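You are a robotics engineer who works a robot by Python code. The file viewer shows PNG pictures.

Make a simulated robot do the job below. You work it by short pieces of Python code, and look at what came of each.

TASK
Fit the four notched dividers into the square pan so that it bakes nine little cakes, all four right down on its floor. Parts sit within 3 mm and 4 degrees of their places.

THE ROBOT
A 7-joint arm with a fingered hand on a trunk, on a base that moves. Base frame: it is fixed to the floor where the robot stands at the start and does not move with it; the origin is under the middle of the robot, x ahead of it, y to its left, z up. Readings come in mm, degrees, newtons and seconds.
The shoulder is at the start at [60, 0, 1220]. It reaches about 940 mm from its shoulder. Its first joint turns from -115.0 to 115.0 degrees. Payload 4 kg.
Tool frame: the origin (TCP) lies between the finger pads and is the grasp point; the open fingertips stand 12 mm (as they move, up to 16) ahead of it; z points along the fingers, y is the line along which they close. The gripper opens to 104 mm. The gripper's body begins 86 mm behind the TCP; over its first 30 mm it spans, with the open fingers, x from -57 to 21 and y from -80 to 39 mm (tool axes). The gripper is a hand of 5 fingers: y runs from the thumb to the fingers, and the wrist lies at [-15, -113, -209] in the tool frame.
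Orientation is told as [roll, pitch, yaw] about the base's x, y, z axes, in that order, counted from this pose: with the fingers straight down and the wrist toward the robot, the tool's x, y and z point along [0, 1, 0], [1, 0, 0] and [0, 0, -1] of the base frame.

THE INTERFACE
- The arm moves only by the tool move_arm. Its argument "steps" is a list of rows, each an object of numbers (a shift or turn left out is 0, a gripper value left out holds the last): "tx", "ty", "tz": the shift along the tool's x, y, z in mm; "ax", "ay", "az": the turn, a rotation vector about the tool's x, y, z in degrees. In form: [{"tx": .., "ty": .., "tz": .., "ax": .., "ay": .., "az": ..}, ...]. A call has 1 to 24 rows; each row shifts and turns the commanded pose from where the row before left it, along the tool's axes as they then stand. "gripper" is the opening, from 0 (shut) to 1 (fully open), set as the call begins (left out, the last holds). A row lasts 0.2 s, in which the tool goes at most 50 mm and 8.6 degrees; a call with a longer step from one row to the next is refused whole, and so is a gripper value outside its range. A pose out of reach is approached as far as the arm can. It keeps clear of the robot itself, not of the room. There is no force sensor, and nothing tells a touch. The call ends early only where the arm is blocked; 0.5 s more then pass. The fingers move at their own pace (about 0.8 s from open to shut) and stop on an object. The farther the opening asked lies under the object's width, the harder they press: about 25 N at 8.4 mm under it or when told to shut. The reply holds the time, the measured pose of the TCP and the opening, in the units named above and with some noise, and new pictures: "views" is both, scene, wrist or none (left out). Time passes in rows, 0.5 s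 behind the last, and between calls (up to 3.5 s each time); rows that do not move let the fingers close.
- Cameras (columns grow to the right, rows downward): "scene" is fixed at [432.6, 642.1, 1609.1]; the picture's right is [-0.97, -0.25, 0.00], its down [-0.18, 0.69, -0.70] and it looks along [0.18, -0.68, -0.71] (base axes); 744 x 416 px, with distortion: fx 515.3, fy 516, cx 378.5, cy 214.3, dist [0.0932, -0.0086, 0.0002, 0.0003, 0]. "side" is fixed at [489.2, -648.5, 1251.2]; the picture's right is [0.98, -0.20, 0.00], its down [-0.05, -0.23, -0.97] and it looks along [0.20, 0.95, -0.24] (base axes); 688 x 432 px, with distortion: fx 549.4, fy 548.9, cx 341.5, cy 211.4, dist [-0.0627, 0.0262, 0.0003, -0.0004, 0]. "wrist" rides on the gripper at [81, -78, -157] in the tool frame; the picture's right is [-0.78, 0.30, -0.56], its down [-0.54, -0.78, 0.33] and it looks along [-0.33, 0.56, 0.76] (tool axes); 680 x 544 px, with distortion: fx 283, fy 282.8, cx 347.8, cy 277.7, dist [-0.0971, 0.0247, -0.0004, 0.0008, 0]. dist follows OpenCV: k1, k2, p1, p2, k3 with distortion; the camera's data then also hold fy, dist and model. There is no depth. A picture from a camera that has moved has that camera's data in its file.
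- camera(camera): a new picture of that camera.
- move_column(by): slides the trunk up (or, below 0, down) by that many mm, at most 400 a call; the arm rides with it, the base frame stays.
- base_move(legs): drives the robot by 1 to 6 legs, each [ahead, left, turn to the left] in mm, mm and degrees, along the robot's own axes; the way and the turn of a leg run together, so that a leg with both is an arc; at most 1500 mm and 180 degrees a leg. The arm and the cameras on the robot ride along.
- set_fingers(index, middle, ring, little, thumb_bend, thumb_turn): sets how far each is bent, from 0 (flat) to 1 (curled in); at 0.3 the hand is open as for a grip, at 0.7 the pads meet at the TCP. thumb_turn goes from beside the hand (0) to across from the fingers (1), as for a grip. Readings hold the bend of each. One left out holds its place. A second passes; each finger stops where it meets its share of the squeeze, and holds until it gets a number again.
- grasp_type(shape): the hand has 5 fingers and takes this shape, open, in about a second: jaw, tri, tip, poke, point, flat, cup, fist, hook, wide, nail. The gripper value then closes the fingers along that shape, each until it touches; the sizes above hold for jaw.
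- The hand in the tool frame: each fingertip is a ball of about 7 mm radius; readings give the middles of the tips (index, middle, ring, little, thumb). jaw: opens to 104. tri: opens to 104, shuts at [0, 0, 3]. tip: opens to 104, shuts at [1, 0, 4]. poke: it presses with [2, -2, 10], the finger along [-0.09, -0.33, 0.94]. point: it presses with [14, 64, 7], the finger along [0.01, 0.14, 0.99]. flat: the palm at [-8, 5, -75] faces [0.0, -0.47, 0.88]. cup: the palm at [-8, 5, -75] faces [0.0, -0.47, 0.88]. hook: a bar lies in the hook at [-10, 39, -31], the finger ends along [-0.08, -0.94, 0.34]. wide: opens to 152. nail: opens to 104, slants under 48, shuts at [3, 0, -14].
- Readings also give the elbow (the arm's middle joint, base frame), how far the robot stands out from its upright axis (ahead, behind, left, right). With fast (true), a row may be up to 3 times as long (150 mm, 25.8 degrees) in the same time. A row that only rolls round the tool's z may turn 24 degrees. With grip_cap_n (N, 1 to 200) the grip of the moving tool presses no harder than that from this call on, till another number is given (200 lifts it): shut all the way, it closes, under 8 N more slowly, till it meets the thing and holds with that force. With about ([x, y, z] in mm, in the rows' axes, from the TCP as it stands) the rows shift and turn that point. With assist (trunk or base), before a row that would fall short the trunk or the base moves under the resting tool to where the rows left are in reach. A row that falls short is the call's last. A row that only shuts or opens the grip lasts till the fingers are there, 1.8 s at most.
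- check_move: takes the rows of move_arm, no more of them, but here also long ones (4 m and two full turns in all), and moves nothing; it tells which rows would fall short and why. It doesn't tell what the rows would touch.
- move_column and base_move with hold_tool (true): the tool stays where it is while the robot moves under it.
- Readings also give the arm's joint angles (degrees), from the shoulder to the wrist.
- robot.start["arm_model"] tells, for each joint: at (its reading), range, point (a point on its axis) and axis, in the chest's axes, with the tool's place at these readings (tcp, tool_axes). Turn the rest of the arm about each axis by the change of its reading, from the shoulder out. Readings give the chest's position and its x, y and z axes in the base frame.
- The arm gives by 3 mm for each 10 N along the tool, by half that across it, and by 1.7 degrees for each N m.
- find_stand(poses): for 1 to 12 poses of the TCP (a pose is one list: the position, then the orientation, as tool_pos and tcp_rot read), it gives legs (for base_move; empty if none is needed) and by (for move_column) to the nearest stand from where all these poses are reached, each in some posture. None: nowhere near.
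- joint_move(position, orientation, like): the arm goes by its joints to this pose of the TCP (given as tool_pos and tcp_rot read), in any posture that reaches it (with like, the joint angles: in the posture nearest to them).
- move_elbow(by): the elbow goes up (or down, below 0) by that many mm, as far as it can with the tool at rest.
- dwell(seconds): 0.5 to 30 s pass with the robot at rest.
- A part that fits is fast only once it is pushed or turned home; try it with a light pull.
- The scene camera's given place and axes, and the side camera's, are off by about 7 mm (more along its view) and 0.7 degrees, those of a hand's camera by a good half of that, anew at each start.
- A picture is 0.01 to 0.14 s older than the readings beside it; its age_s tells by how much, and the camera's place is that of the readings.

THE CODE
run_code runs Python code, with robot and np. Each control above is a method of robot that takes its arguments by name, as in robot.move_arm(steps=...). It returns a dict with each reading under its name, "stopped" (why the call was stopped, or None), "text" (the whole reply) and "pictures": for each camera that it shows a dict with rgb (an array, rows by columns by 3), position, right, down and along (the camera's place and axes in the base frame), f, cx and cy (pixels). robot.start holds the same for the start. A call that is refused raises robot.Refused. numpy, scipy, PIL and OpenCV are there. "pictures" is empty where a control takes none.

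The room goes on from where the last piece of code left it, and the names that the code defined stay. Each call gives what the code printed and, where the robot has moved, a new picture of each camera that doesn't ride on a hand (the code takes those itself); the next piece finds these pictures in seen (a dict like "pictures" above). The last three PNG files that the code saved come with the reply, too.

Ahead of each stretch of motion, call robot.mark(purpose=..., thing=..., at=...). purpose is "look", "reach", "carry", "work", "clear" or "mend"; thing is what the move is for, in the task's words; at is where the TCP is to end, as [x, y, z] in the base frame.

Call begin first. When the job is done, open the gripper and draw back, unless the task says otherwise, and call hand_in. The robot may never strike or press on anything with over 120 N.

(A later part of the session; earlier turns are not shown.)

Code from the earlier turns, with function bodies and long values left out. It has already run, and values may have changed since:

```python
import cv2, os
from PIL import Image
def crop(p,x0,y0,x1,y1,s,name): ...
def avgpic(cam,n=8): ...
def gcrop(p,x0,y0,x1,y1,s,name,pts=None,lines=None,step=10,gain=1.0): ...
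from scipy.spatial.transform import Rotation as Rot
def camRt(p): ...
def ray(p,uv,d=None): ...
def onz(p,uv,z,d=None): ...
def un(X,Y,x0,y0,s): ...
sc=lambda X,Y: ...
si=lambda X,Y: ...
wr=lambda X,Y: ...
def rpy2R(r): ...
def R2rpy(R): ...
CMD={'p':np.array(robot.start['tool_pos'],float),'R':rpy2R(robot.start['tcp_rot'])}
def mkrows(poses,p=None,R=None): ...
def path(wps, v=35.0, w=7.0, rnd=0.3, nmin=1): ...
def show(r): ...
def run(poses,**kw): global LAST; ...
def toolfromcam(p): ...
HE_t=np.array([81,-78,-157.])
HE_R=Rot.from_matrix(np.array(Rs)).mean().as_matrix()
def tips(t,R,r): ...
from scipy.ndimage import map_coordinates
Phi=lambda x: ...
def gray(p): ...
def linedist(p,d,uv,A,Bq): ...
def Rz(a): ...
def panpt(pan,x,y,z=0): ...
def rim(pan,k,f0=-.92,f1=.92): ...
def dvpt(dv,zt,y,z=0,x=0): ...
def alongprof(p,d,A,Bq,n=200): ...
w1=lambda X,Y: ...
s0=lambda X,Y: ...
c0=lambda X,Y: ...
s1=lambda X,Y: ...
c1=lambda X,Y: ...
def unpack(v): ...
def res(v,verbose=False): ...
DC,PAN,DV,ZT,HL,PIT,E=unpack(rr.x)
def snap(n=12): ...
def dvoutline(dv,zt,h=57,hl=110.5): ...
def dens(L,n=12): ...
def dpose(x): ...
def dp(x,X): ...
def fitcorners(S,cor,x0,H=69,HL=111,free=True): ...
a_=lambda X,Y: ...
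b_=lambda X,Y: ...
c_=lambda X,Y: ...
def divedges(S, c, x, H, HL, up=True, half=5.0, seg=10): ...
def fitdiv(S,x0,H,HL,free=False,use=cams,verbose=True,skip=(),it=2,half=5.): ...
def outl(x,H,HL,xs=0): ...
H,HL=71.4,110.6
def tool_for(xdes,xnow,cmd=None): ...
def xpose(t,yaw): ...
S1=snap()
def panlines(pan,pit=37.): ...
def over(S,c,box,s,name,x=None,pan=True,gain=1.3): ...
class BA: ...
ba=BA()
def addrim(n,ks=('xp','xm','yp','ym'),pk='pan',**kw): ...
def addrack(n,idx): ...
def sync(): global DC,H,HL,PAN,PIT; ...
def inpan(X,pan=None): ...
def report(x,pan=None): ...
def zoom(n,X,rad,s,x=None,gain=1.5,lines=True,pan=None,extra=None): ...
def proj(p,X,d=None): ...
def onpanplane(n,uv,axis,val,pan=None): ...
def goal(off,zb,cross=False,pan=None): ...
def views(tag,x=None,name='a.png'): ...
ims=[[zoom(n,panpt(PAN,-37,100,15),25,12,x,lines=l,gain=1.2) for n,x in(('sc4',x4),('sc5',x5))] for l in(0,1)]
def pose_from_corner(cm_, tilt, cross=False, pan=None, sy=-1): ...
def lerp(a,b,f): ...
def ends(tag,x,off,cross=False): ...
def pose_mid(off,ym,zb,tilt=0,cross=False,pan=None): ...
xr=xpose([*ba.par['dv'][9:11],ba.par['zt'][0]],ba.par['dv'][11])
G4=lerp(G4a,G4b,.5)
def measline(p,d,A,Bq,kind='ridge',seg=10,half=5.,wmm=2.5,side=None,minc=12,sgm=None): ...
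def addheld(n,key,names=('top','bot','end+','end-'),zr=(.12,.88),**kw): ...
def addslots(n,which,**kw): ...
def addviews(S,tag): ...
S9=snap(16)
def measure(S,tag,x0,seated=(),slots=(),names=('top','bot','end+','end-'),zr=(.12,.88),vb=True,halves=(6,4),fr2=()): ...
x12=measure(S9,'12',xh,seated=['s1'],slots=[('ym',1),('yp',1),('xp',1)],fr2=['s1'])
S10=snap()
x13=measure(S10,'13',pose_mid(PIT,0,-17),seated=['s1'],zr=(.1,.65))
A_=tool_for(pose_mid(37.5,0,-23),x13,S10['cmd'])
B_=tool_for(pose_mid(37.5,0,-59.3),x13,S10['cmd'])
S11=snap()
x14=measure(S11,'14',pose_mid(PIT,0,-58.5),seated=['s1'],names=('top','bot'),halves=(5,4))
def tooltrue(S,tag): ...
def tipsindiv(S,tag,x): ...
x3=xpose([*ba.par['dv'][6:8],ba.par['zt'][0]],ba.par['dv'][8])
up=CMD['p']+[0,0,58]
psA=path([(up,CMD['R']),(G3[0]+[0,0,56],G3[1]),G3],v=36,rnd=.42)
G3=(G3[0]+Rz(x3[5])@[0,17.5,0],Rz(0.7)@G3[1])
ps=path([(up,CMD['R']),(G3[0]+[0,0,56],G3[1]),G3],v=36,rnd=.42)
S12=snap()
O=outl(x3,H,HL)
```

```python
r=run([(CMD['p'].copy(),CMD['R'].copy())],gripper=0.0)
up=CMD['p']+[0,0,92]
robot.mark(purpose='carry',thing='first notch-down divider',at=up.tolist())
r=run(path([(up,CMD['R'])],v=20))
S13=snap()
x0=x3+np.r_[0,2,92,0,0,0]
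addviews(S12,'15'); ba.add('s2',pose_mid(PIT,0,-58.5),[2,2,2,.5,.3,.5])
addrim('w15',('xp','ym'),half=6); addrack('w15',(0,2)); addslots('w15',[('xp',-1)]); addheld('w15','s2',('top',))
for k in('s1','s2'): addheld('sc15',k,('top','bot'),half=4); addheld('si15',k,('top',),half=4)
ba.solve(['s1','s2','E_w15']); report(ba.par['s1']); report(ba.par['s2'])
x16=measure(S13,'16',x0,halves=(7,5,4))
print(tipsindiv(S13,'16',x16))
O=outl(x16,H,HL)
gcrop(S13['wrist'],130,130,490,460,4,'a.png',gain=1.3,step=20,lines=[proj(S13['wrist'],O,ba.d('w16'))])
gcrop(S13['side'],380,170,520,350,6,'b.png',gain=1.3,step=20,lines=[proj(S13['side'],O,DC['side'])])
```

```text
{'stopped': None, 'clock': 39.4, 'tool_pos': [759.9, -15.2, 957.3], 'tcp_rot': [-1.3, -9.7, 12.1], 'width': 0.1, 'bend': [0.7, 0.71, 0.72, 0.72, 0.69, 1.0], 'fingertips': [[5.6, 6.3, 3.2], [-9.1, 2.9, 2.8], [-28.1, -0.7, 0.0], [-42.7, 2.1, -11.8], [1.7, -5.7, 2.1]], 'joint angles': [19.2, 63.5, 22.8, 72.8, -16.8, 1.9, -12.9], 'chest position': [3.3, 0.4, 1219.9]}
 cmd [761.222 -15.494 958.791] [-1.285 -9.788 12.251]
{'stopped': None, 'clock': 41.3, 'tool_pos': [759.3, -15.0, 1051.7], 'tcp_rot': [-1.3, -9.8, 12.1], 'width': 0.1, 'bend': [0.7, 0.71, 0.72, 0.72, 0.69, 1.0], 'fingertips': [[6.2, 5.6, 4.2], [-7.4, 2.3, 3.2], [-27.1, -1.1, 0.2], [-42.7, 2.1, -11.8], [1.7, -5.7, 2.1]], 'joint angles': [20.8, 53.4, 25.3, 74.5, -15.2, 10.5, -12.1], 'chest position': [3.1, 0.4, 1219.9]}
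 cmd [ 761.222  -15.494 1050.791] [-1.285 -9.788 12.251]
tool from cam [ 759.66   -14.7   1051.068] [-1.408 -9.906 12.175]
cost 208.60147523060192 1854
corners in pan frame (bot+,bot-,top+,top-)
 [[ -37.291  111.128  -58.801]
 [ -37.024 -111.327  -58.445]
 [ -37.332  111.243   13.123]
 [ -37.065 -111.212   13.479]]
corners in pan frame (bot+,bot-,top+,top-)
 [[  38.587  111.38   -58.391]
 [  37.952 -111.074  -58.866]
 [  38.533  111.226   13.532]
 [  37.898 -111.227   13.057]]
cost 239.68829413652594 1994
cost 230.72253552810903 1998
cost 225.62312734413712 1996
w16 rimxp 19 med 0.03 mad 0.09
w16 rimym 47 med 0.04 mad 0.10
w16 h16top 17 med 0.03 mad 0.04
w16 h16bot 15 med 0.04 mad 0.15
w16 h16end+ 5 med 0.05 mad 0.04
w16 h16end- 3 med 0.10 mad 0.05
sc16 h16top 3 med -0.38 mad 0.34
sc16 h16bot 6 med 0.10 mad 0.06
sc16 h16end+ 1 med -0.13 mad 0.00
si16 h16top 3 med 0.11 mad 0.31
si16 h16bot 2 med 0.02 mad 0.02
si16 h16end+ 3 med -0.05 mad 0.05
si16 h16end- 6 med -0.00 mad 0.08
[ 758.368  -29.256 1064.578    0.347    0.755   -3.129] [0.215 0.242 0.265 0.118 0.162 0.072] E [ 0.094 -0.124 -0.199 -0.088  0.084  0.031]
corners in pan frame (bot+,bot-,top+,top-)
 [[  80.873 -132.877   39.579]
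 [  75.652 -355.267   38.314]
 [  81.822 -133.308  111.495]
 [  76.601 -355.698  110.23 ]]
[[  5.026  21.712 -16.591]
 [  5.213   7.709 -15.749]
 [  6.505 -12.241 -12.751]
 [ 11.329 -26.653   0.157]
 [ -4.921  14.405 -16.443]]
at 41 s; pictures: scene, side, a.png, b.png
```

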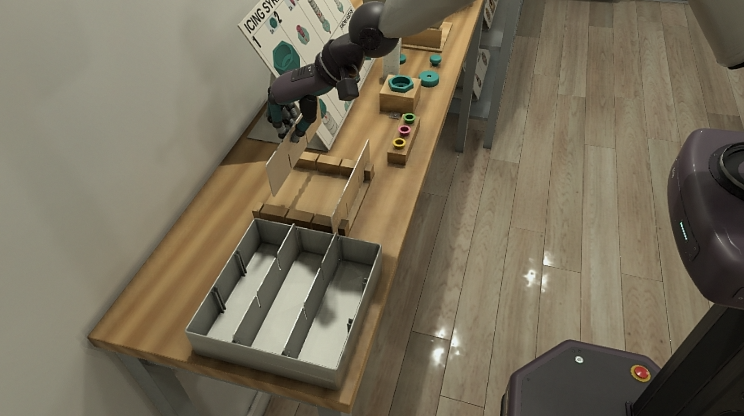

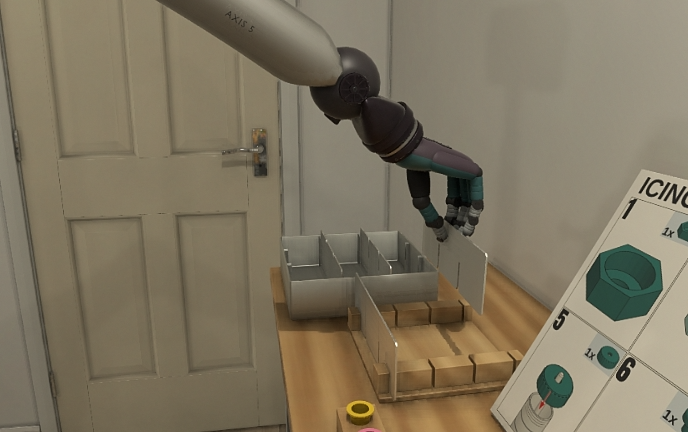

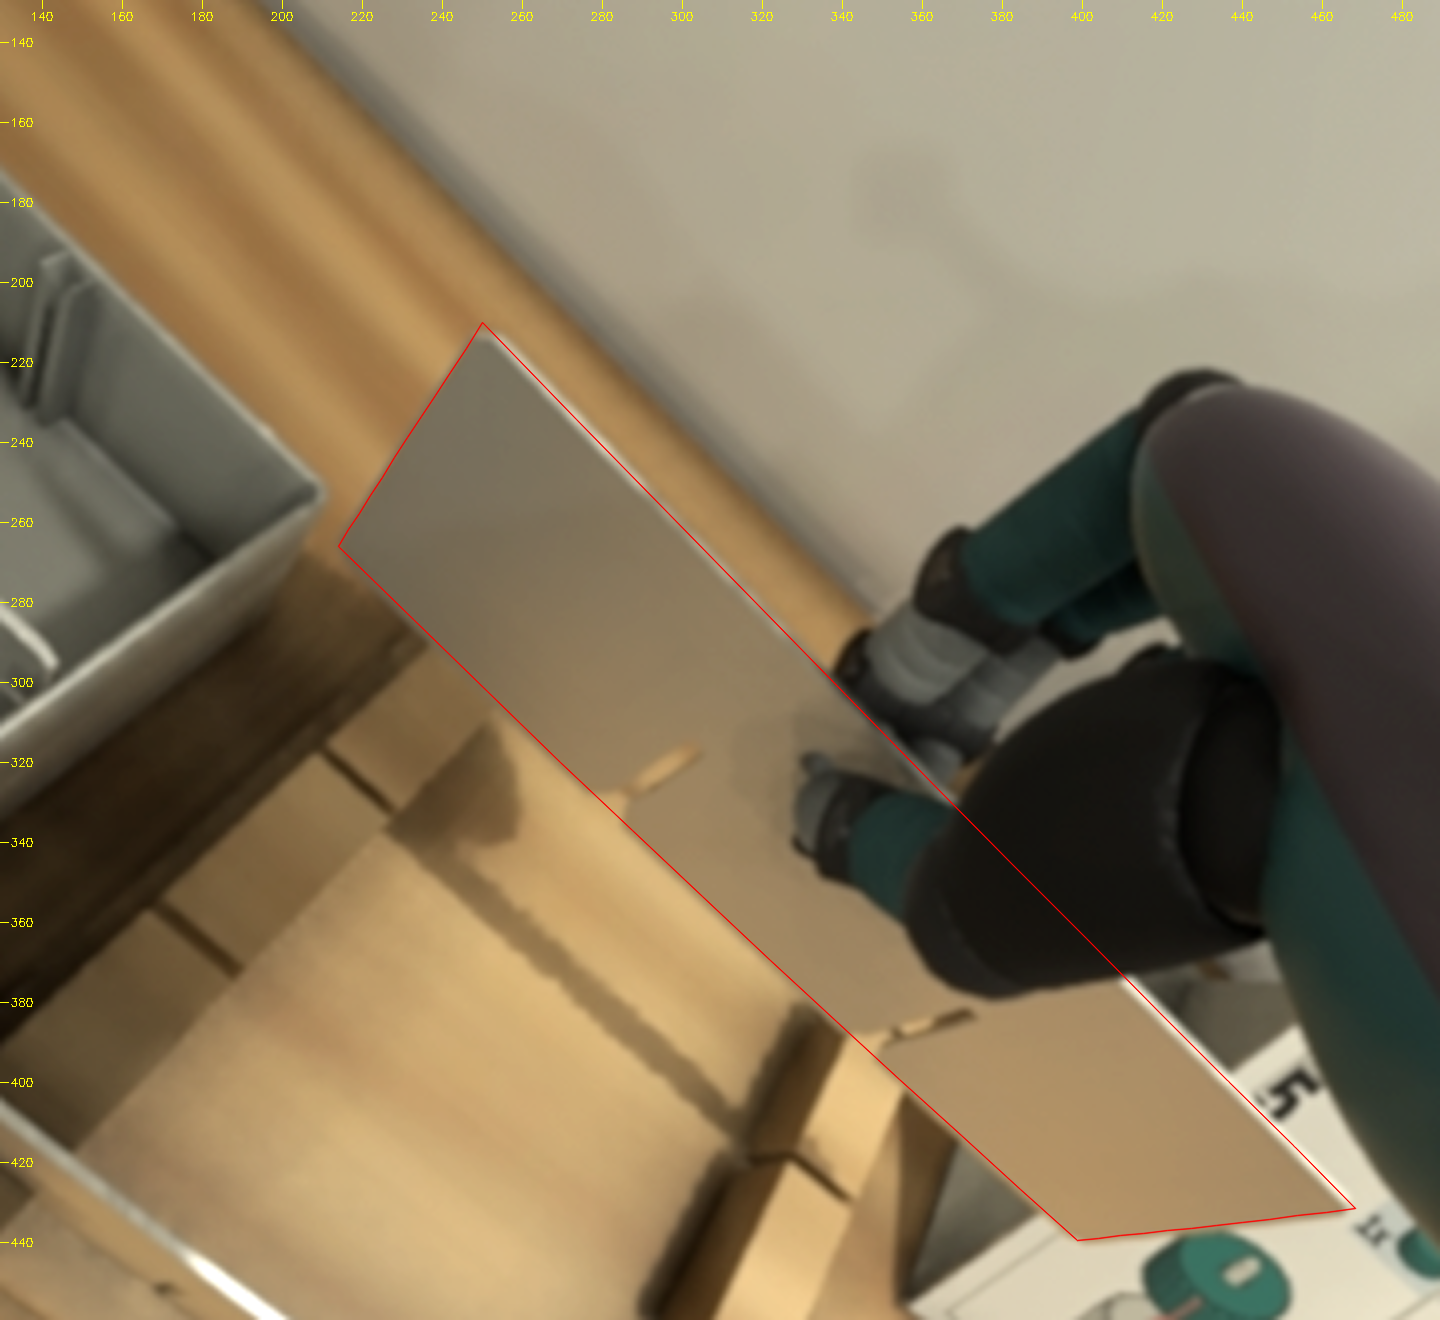

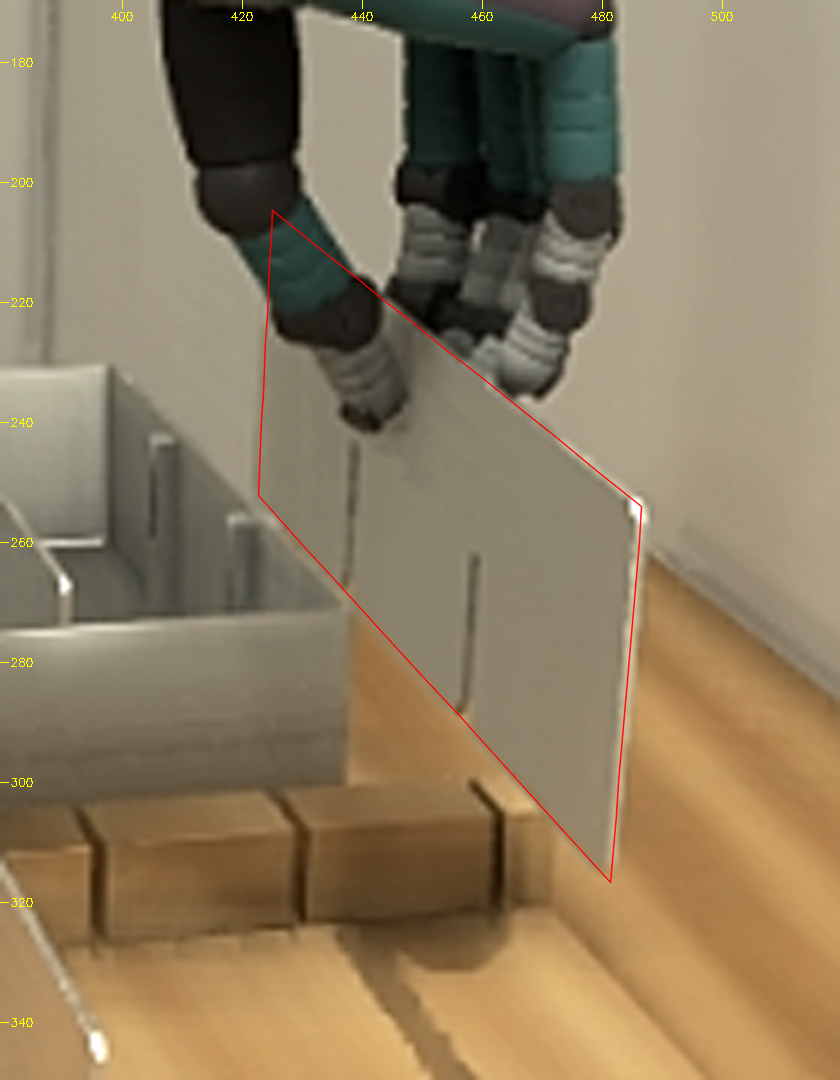

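```python
xh=pose_from_corner((-110.2,PIT,17),-2.4,cross=True,sy=1); report(xh)
T_=tool_for(xh,x16,S13['cmd']); print(T_[0],R2rpy(T_[1]))
ps=path([(np.r_[T_[0][:2],CMD['p'][2]],T_[1]),T_],v=34,w=8.2,rnd=.45); print(len(ps))
print(robot.check_move(steps=mkrows(ps))['text'])
robot.mark(purpose='carry',thing='first notch-down divider',at=(T_[0]-[0,0,80]).tolist())
r=run(ps)
S14=snap(16)
x17=measure(S14,'17',xh,seated=['s1','s2'],slots=[('xm',1),('xp',1)],halves=(7,5,4))
ends('17',x17,PIT,True)
gcrop(ba.V['w17'][0],60,130,520,540,3,'c.png',gain=1.3,step=20,lines=[proj(ba.V['w17'][0],l,ba.d('w17')) for l in [outl(x17,H,HL),panlines(PAN)[0]]])
```

```text
corners in pan frame (bot+,bot-,top+,top-)
 [[-110.2     37.575   17.   ]
 [ 112.06    37.575   26.315]
 [-113.212   37.575   88.86 ]
 [ 109.048   37.575   98.176]]
[ 672.76   257.914 1032.83 ] [ -4.158  -9.789 104.098]
14
every row is in reach
fingertips at the last pose, as now bent (base frame): [[663.0, 263.0, 1029.0], [678.0, 262.0, 1031.0], [697.0, 263.0, 1035.0], [712.0, 268.0, 1048.0], [670.0, 252.0, 1030.0]]
{'stopped': None, 'clock': 44.6, 'tool_pos': [670.9, 259.3, 1032.6], 'tcp_rot': [-4.1, -9.7, 104.2], 'width': 0.1, 'bend': [0.7, 0.71, 0.72, 0.72, 0.69, 1.0], 'fingertips': [[8.2, 5.1, 3.8], [-11.8, 1.4, 2.7], [-27.7, -2.2, -0.2], [-42.7, 2.1, -11.8], [0.9, -7.0, 2.5]], 'joint angles': [9.5, 82.3, 70.1, 41.8, -23.1, 70.3, -87.2], 'chest position': [3.6, 2.2, 1220.0]}
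 cmd [ 672.76   257.914 1032.83 ] [ -4.158  -9.789 104.098]
tool from cam [ 672.208  259.533 1033.642] [ -4.175  -9.886 104.056]
cost 258.77735944312576 2116
cost 246.9720869491524 2130
cost 243.23122257146127 2132
w17 rimxp 10 med -0.06 mad 0.05
w17 rimxm 24 med -0.08 mad 0.05
w17 s1top 18 med 0.14 mad 0.03
w17 s2top 10 med 0.02 mad 0.03
w17 slotxm+1 1 med -0.33 mad 0.00
w17 slotxp+1 2 med -0.03 mad 0.05
w17 h17top 13 med -0.08 mad 0.08
w17 h17bot 12 med 0.16 mad 0.10
w17 h17end+ 3 med -0.03 mad 0.13
w17 h17end- 4 med 0.02 mad 0.05
sc17 h17top 7 med 0.15 mad 0.04
sc17 h17bot 5 med -0.23 mad 0.07
sc17 h17end+ 2 med 0.12 mad 0.02
sc17 h17end- 2 med -0.18 mad 0.00
si17 h17top 7 med -0.08 mad 0.21
si17 h17bot 4 med 0.27 mad 0.02
[ 686.444  259.783 1047.849   -1.457   -2.098   88.634] [0.196 0.18  0.152 0.166 0.145 0.088] E [-0.054 -1.198  1.065 -0.052  0.231  0.043]
corners in pan frame (bot+,bot-,top+,top-)
 [[-109.989   41.898   17.872]
 [ 112.286   43.545   26.665]
 [-112.827   41.329   89.737]
 [ 109.448   42.977   98.53 ]]
at 45 s; pictures: scene, side, a.png, b.png, c.png
```

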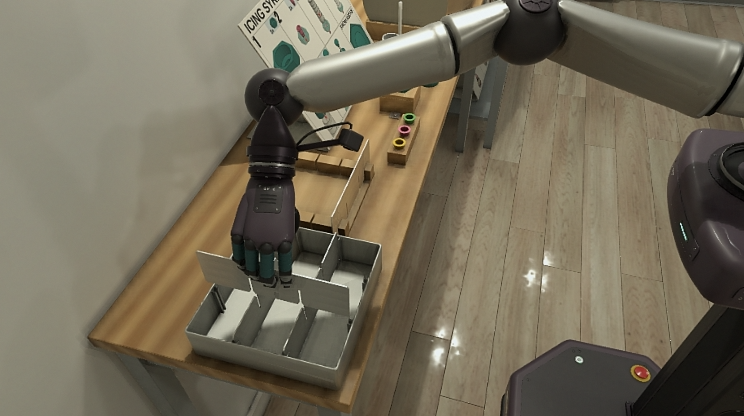

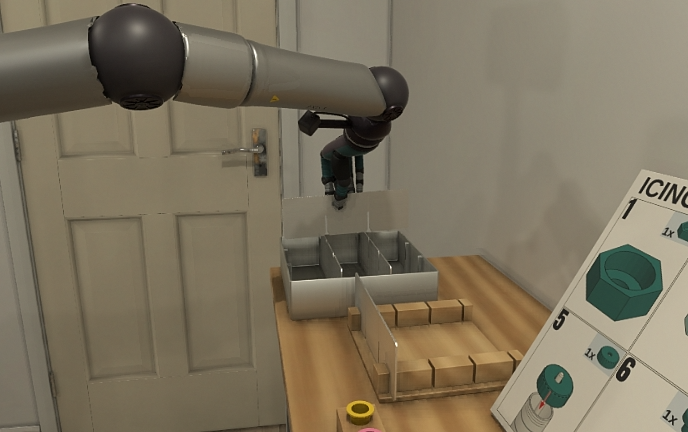

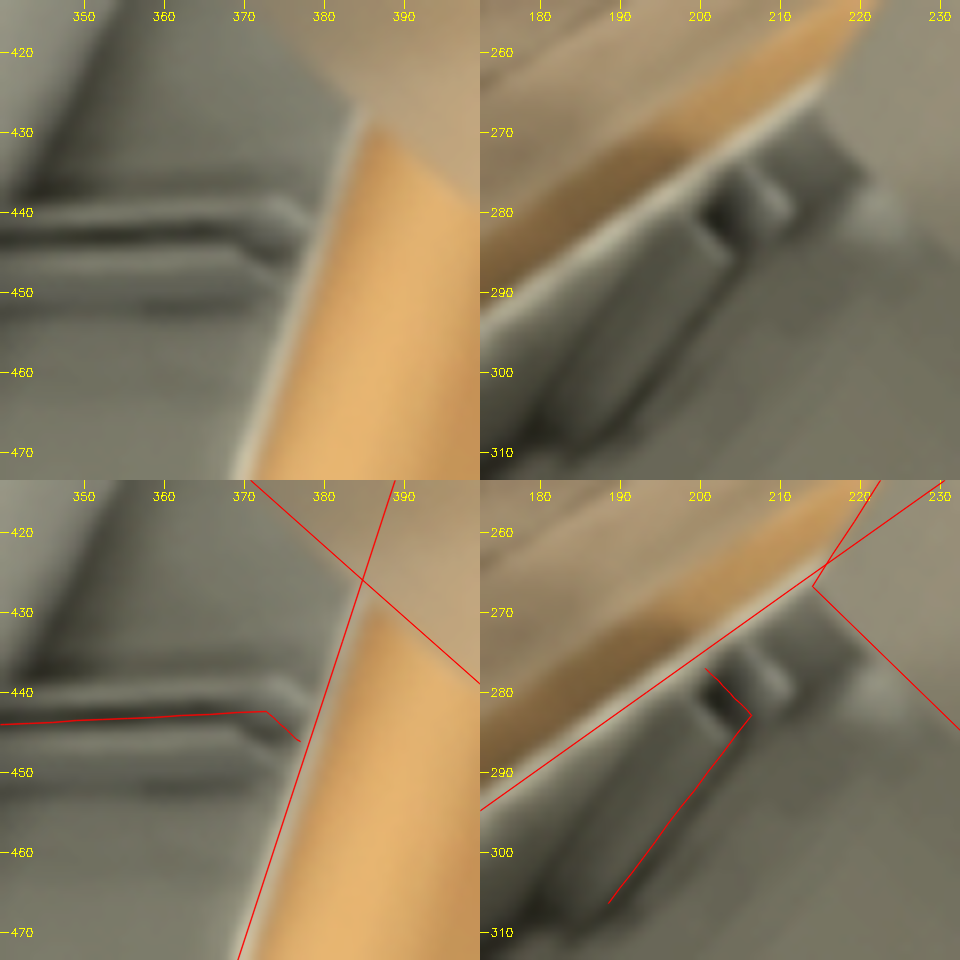

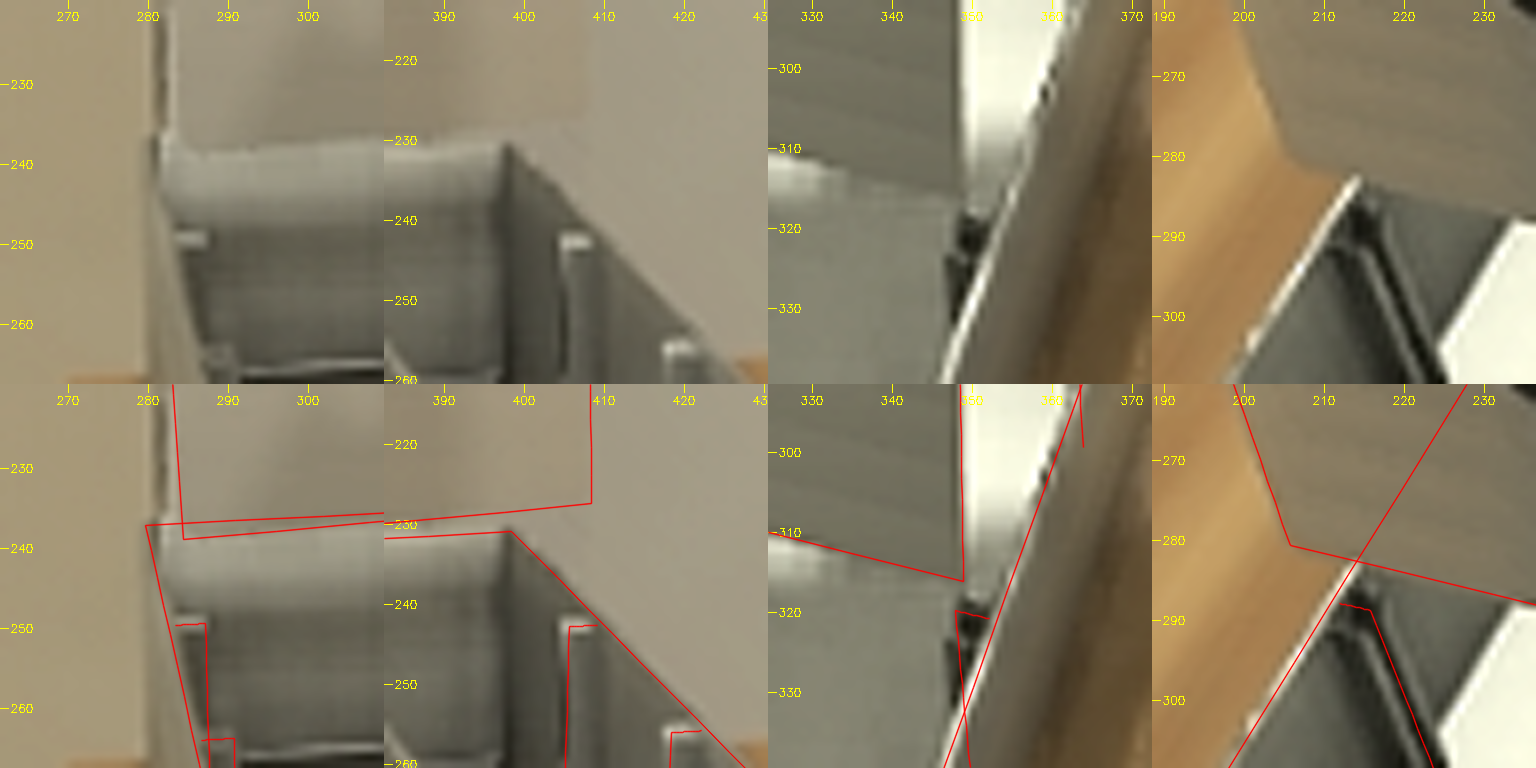

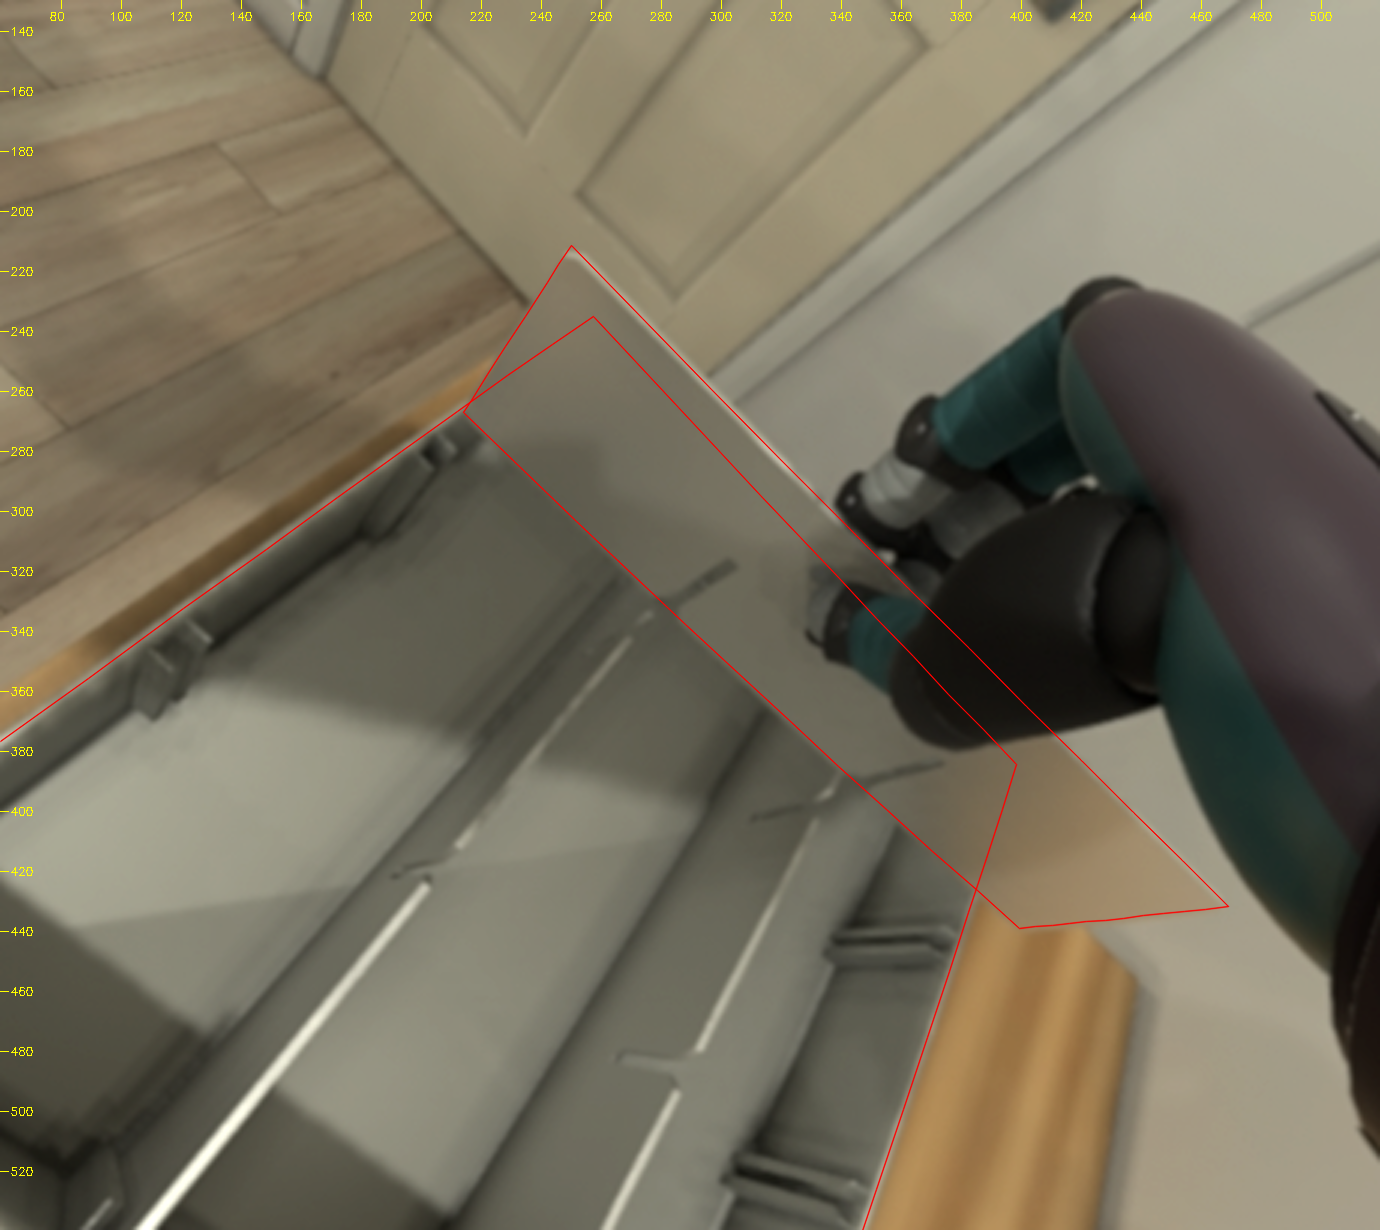

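```python
ba.L=[l for l in ba.L if not l[1].startswith(('h13','h14'))]
for k in('h13','h14'): ba.par.pop(k); ba.pri.pop(k)
for t_ in('13','14'):
    for k in('sc','si'): ba.V.pop(k+t_)
addslots('w17',[('xm',1),('xp',1),('xp',-1),('xm',-1)]); addrim('w17')
def notchpt(n,key,sy,rad=8):
    # middle of the gap in the bright top edge
    x=ba.par[key]; ys=np.linspace(sy*PIT-14,sy*PIT+14,113); X=dp(x,np.c_[0*ys,ys,0*ys]); q=proj(ba.V[n][0],X,ba.d(n))
    g=map_coordinates(gray(ba.V[n][0]),[q[:,1],q[:,0]],order=1); return ys,g
import matplotlib; matplotlib.use('Agg'); import matplotlib.pyplot as plt
L_=[('w12','s1',1),('w12','s1',-1),('w13','s1',1),('w13','s1',-1),('w14','s1',1),('w14','s1',-1),('w17','s1',-1),('w17','s1',1),('w17','s2',-1),('w17','s2',1),('w15','s2',-1),('sc15','s1',1),('sc15','s1',-1),('sc15','s2',1),('sc15','s2',-1)]
import time; t0_=time.time(); ba.solve(); sync(); print(time.time()-t0_)
for k in('D_scene','D_side','D_wrist','pan','dim','th','rf','E_w17','h17'): print(k,ba.par[k],ba.sd[k])
for k in('s1','s2','h17'): report(ba.par[k])
ba.res(ba.par,lambda n,name:n.endswith('17'))
fig,ax=plt.subplots(4,4,figsize=(14,10))
for a,(n,k,s_) in zip(ax.ravel(),L_):
    ys,g=notchpt(n,k,s_); yp=inpan(dp(ba.par[k],np.c_[0*ys,ys,0*ys]))[:,1]; a.plot(yp,g); a.axvline(s_*37.5,c='r'); a.set_title('%s %s %d'%(n,k,s_)); a.grid()
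plt.tight_layout(); plt.savefig('a.png',dpi=90); plt.close()
ims=[zoom('w17',panpt(PAN,a,b,3),28,10,None,lines=False,gain=1.5,extra=[dens(np.array([panpt(PAN,a,b,13.4),panpt(PAN,a,b,-22.6)])),dens(np.array([panpt(PAN,a,b-5,13.4),panpt(PAN,a,b+5,13.4)]))]) for a in(-37.5,37.5) for b in(-37.5,37.5)]
Image.fromarray(np.vstack([np.hstack(ims[:2]),np.hstack(ims[2:])])).save('b.png')
```

```text
Traceback (most recent call last):
  File "code31", line 11, in <module>
    import matplotlib; matplotlib.use('Agg'); import matplotlib.pyplot as plt
    ^^^^^^^^^^^^^^^^^
ModuleNotFoundError: No module named 'matplotlib'
at 45 s; pictures: none, as the robot has not moved
```

```python
L_=[('w12','s1',1),('w12','s1',-1),('w13','s1',1),('w13','s1',-1),('w14','s1',1),('w14','s1',-1),('w17','s1',-1),('w17','s1',1),('w17','s2',-1),('w17','s2',1),('w15','s2',-1),('sc15','s1',1),('sc15','s1',-1),('sc15','s2',1),('sc15','s2',-1)]
import time; t0_=time.time(); ba.solve(); sync(); print(time.time()-t0_)
for k in('D_scene','D_side','D_wrist','pan','dim','th','rf','E_w17','h17'): print(k,ba.par[k],ba.sd[k])
for k in('s1','s2','h17'): report(ba.par[k])
ba.res(ba.par,lambda n,name:n.endswith('17'))
def plots(items,name):
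    tiles=[]
    for title,xs,g,x0 in items:
        im=np.full((200,340,3),255,np.uint8); X=((xs-x0)*11+170).astype(int); Y=(190-(g-g.min())/(np.ptp(g)+1e-9)*165).astype(int)
        for k in range(-14,15,2): cv2.line(im,(170+11*k,20),(170+11*k,195),(225,225,225) if k else (255,0,0),1)
        cv2.polylines(im,[np.c_[X,Y].astype(np.int32)],False,(0,0,200),1,cv2.LINE_AA); cv2.putText(im,title,(5,14),0,.5,(0,0,0),1); tiles.append(im)
    while len(tiles)%4: tiles.append(np.full((200,340,3),255,np.uint8))
    Image.fromarray(np.vstack([np.hstack(tiles[i:i+4]) for i in range(0,len(tiles),4)])).save(name)
it=[]
for n,k,s_ in L_:
    ys,g=notchpt(n,k,s_); yp=inpan(dp(ba.par[k],np.c_[0*ys,ys,0*ys]))[:,1]; it.append(('%s %s %d (2mm grid)'%(n,k,s_),yp,g,s_*37.5))
plots(it,'a.png')
ims=[zoom('w17',panpt(PAN,a,b,3),28,10,None,lines=False,gain=1.5,extra=[dens(np.array([panpt(PAN,a,b,13.4),panpt(PAN,a,b,-22.6)])),dens(np.array([panpt(PAN,a,b-5,13.4),panpt(PAN,a,b+5,13.4)]))]) for a in(-37.5,37.5) for b in(-37.5,37.5)]
Image.fromarray(np.vstack([np.hstack(ims[:2]),np.hstack(ims[2:])])).save('b.png')
```

```text
cost 211.91160383584648 2033
14.708754301071167
D_scene [-1.38   0.377  1.624 -1.07  -0.034  0.78 ] [1.403 1.356 1.288 0.087 0.089 0.075]
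D_side [ 2.779  2.547  3.464 -0.343 -0.003  0.119] [1.167 0.85  1.284 0.05  0.089 0.069]
D_wrist [ 1.788  0.405 -4.134 -0.257 -0.437 -0.01 ] [0.449 0.483 0.572 0.062 0.059 0.067]
pan [686.876 217.161  -1.767 953.71  113.975] [0.466 0.454 0.087 0.605 0.169]
dim [ 71.368 110.986  37.449] [0.267 0.218 0.316]
th [2.57] [0.28]
rf [105.295  37.535] [0.203 0.093]
E_w17 [ 0.014 -0.629  0.407 -0.016  0.089  0.032] [0.538 0.614 0.537 0.075 0.091 0.072]
h17 [ 686.379  259.197 1047.657   -1.586   -1.959   88.68 ] [0.533 0.508 0.569 0.168 0.145 0.119]
corners in pan frame (bot+,bot-,top+,top-)
 [[ -37.29   111.387  -58.896]
 [ -36.723 -110.583  -58.703]
 [ -37.203  111.449   12.472]
 [ -36.636 -110.521   12.665]]
corners in pan frame (bot+,bot-,top+,top-)
 [[  38.232  111.605  -57.451]
 [  37.761 -110.365  -58.071]
 [  38.305  111.405   13.916]
 [  37.835 -110.564   13.296]]
corners in pan frame (bot+,bot-,top+,top-)
 [[-109.874   41.472   18.256]
 [ 111.917   43.231   27.015]
 [-112.688   41.121   89.567]
 [ 109.104   42.88    98.326]]
w17 s1top 18 med 0.06 mad 0.03
w17 s2top 10 med 0.06 mad 0.05
w17 h17top 13 med -0.01 mad 0.08
w17 h17bot 12 med 0.06 mad 0.10
w17 h17end+ 3 med -0.01 mad 0.14
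w17 h17end- 4 med -0.03 mad 0.03
sc17 h17top 7 med 0.05 mad 0.03
sc17 h17bot 5 med -0.01 mad 0.07
sc17 h17end+ 2 med 0.05 mad 0.03
sc17 h17end- 2 med -0.04 mad 0.02
si17 h17top 7 med 0.00 mad 0.16
si17 h17bot 4 med 0.08 mad 0.01
w17 slotxm+1 1 med -0.21 mad 0.00
w17 slotxp+1 2 med -0.12 mad 0.03
w17 slotxp-1 2 med 0.05 mad 0.06
w17 slotxm-1 1 med -0.78 mad 0.00
w17 rimxp 10 med -0.07 mad 0.04
w17 rimxm 24 med -0.09 mad 0.04
at 45 s; pictures: a.png, b.png
```

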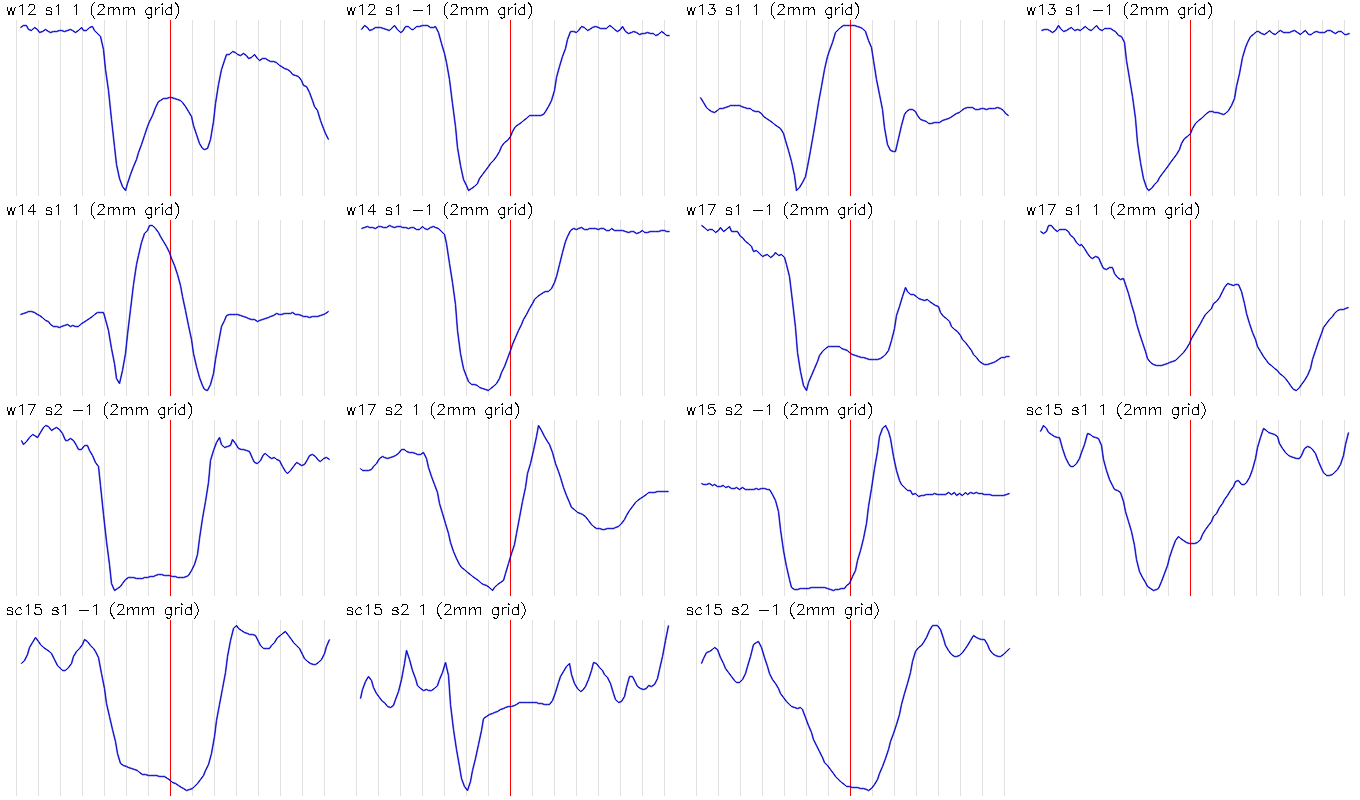

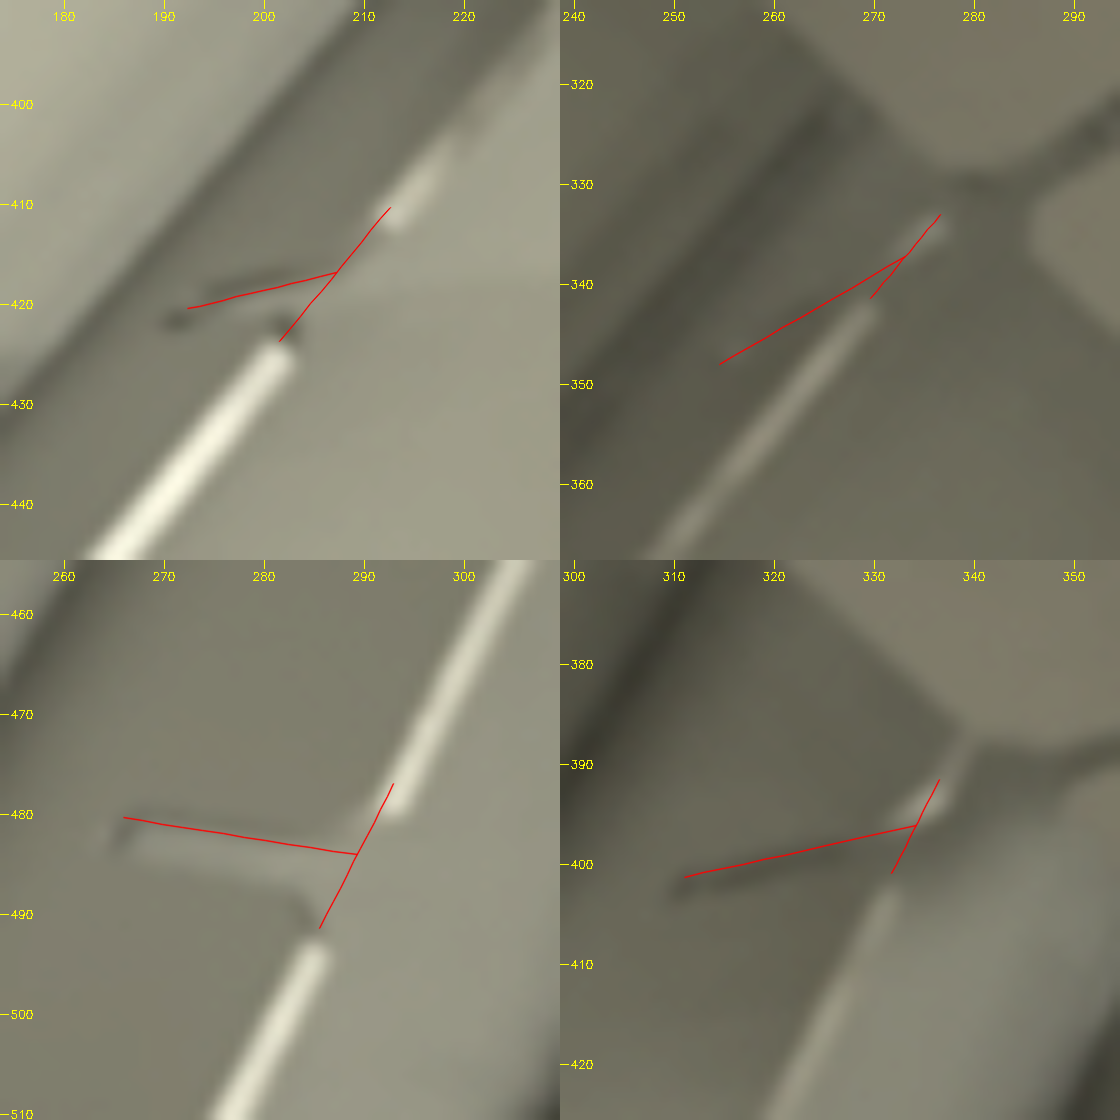

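```python
x17=ba.par['h17'].copy()
YS=37.2
seq=[(17.5,40.),(15,YS),(9,YS),(4,YS)]
ps=[tool_for(pose_from_corner((-110.0,y,z),-2.3,cross=True,sy=1),x17,S14['cmd']) for z,y in seq]
r=run(ps)
S15=snap(16)
x18=measure(S15,'18',pose_from_corner((-110.0,YS,4),-2.3,cross=True,sy=1),seated=['s1','s2'],slots=[('xm',1),('xp',1),('xp',-1)],halves=(6,4))
ends('18',x18,PIT,True)
gcrop(ba.V['w18'][0],60,130,520,540,3,'c.png',gain=1.3,step=20,lines=[proj(ba.V['w18'][0],l,ba.d('w18')) for l in [outl(x18,H,HL),panlines(PAN)[0]]])
```

```text
{'stopped': None, 'clock': 45.8, 'tool_pos': [670.5, 254.1, 1020.0], 'tcp_rot': [-4.0, -9.2, 103.7], 'width': 0.1, 'bend': [0.7, 0.71, 0.72, 0.72, 0.69, 1.0], 'fingertips': [[8.2, 5.1, 3.8], [-11.8, 1.4, 2.7], [-27.5, -0.8, 0.1], [-42.7, 2.1, -11.8], [0.9, -7.0, 2.5]], 'joint angles': [10.1, 83.0, 69.3, 42.8, -23.4, 69.0, -87.5], 'chest position': [3.6, 2.2, 1220.0]}
 cmd [ 672.434  253.163 1018.646] [ -4.125  -9.524 103.627]
tool from cam [ 671.383  253.555 1020.093] [ -4.017  -9.325 103.501]
cost 235.82736081670103 2147
cost 239.3156860847369 2166
w18 rimxp 4 med -0.02 mad 0.03
w18 rimxm 21 med -0.10 mad 0.03
w18 rimyp 3 med 2.01 mad 0.08
w18 s1top 19 med 0.03 mad 0.03
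w18 s2top 9 med 0.07 mad 0.02
w18 slotxm+1 2 med -0.21 mad 0.01
w18 slotxp+1 2 med -0.06 mad 0.03
w18 slotxp-1 2 med 0.15 mad 0.06
w18 h18top 7 med 0.01 mad 0.06
w18 h18bot 13 med 0.12 mad 0.12
w18 h18end+ 2 med -0.21 mad 0.34
w18 h18end- 5 med -0.00 mad 0.17
sc18 h18top 6 med 0.01 mad 0.04
sc18 h18bot 8 med -0.06 mad 0.05
sc18 h18end+ 2 med -0.11 mad 0.06
sc18 h18end- 2 med 0.00 mad 0.05
si18 h18top 7 med -0.05 mad 0.16
si18 h18bot 5 med -0.04 mad 0.03
si18 h18end+ 1 med 1.61 mad 0.00
si18 h18end- 1 med -0.11 mad 0.00
[ 685.99   253.372 1033.482   -1.373   -2.074   89.817] [0.172 0.153 0.134 0.143 0.142 0.076] E [-0.214 -0.061  1.047  0.045  0.17  -0.021]
corners in pan frame (bot+,bot-,top+,top-)
 [[-110.147   33.731    4.208]
 [ 111.577   39.873   12.71 ]
 [-112.864   33.095   75.521]
 [ 108.86    39.238   84.023]]
at 46 s; pictures: scene, side, a.png, b.png, c.png
```

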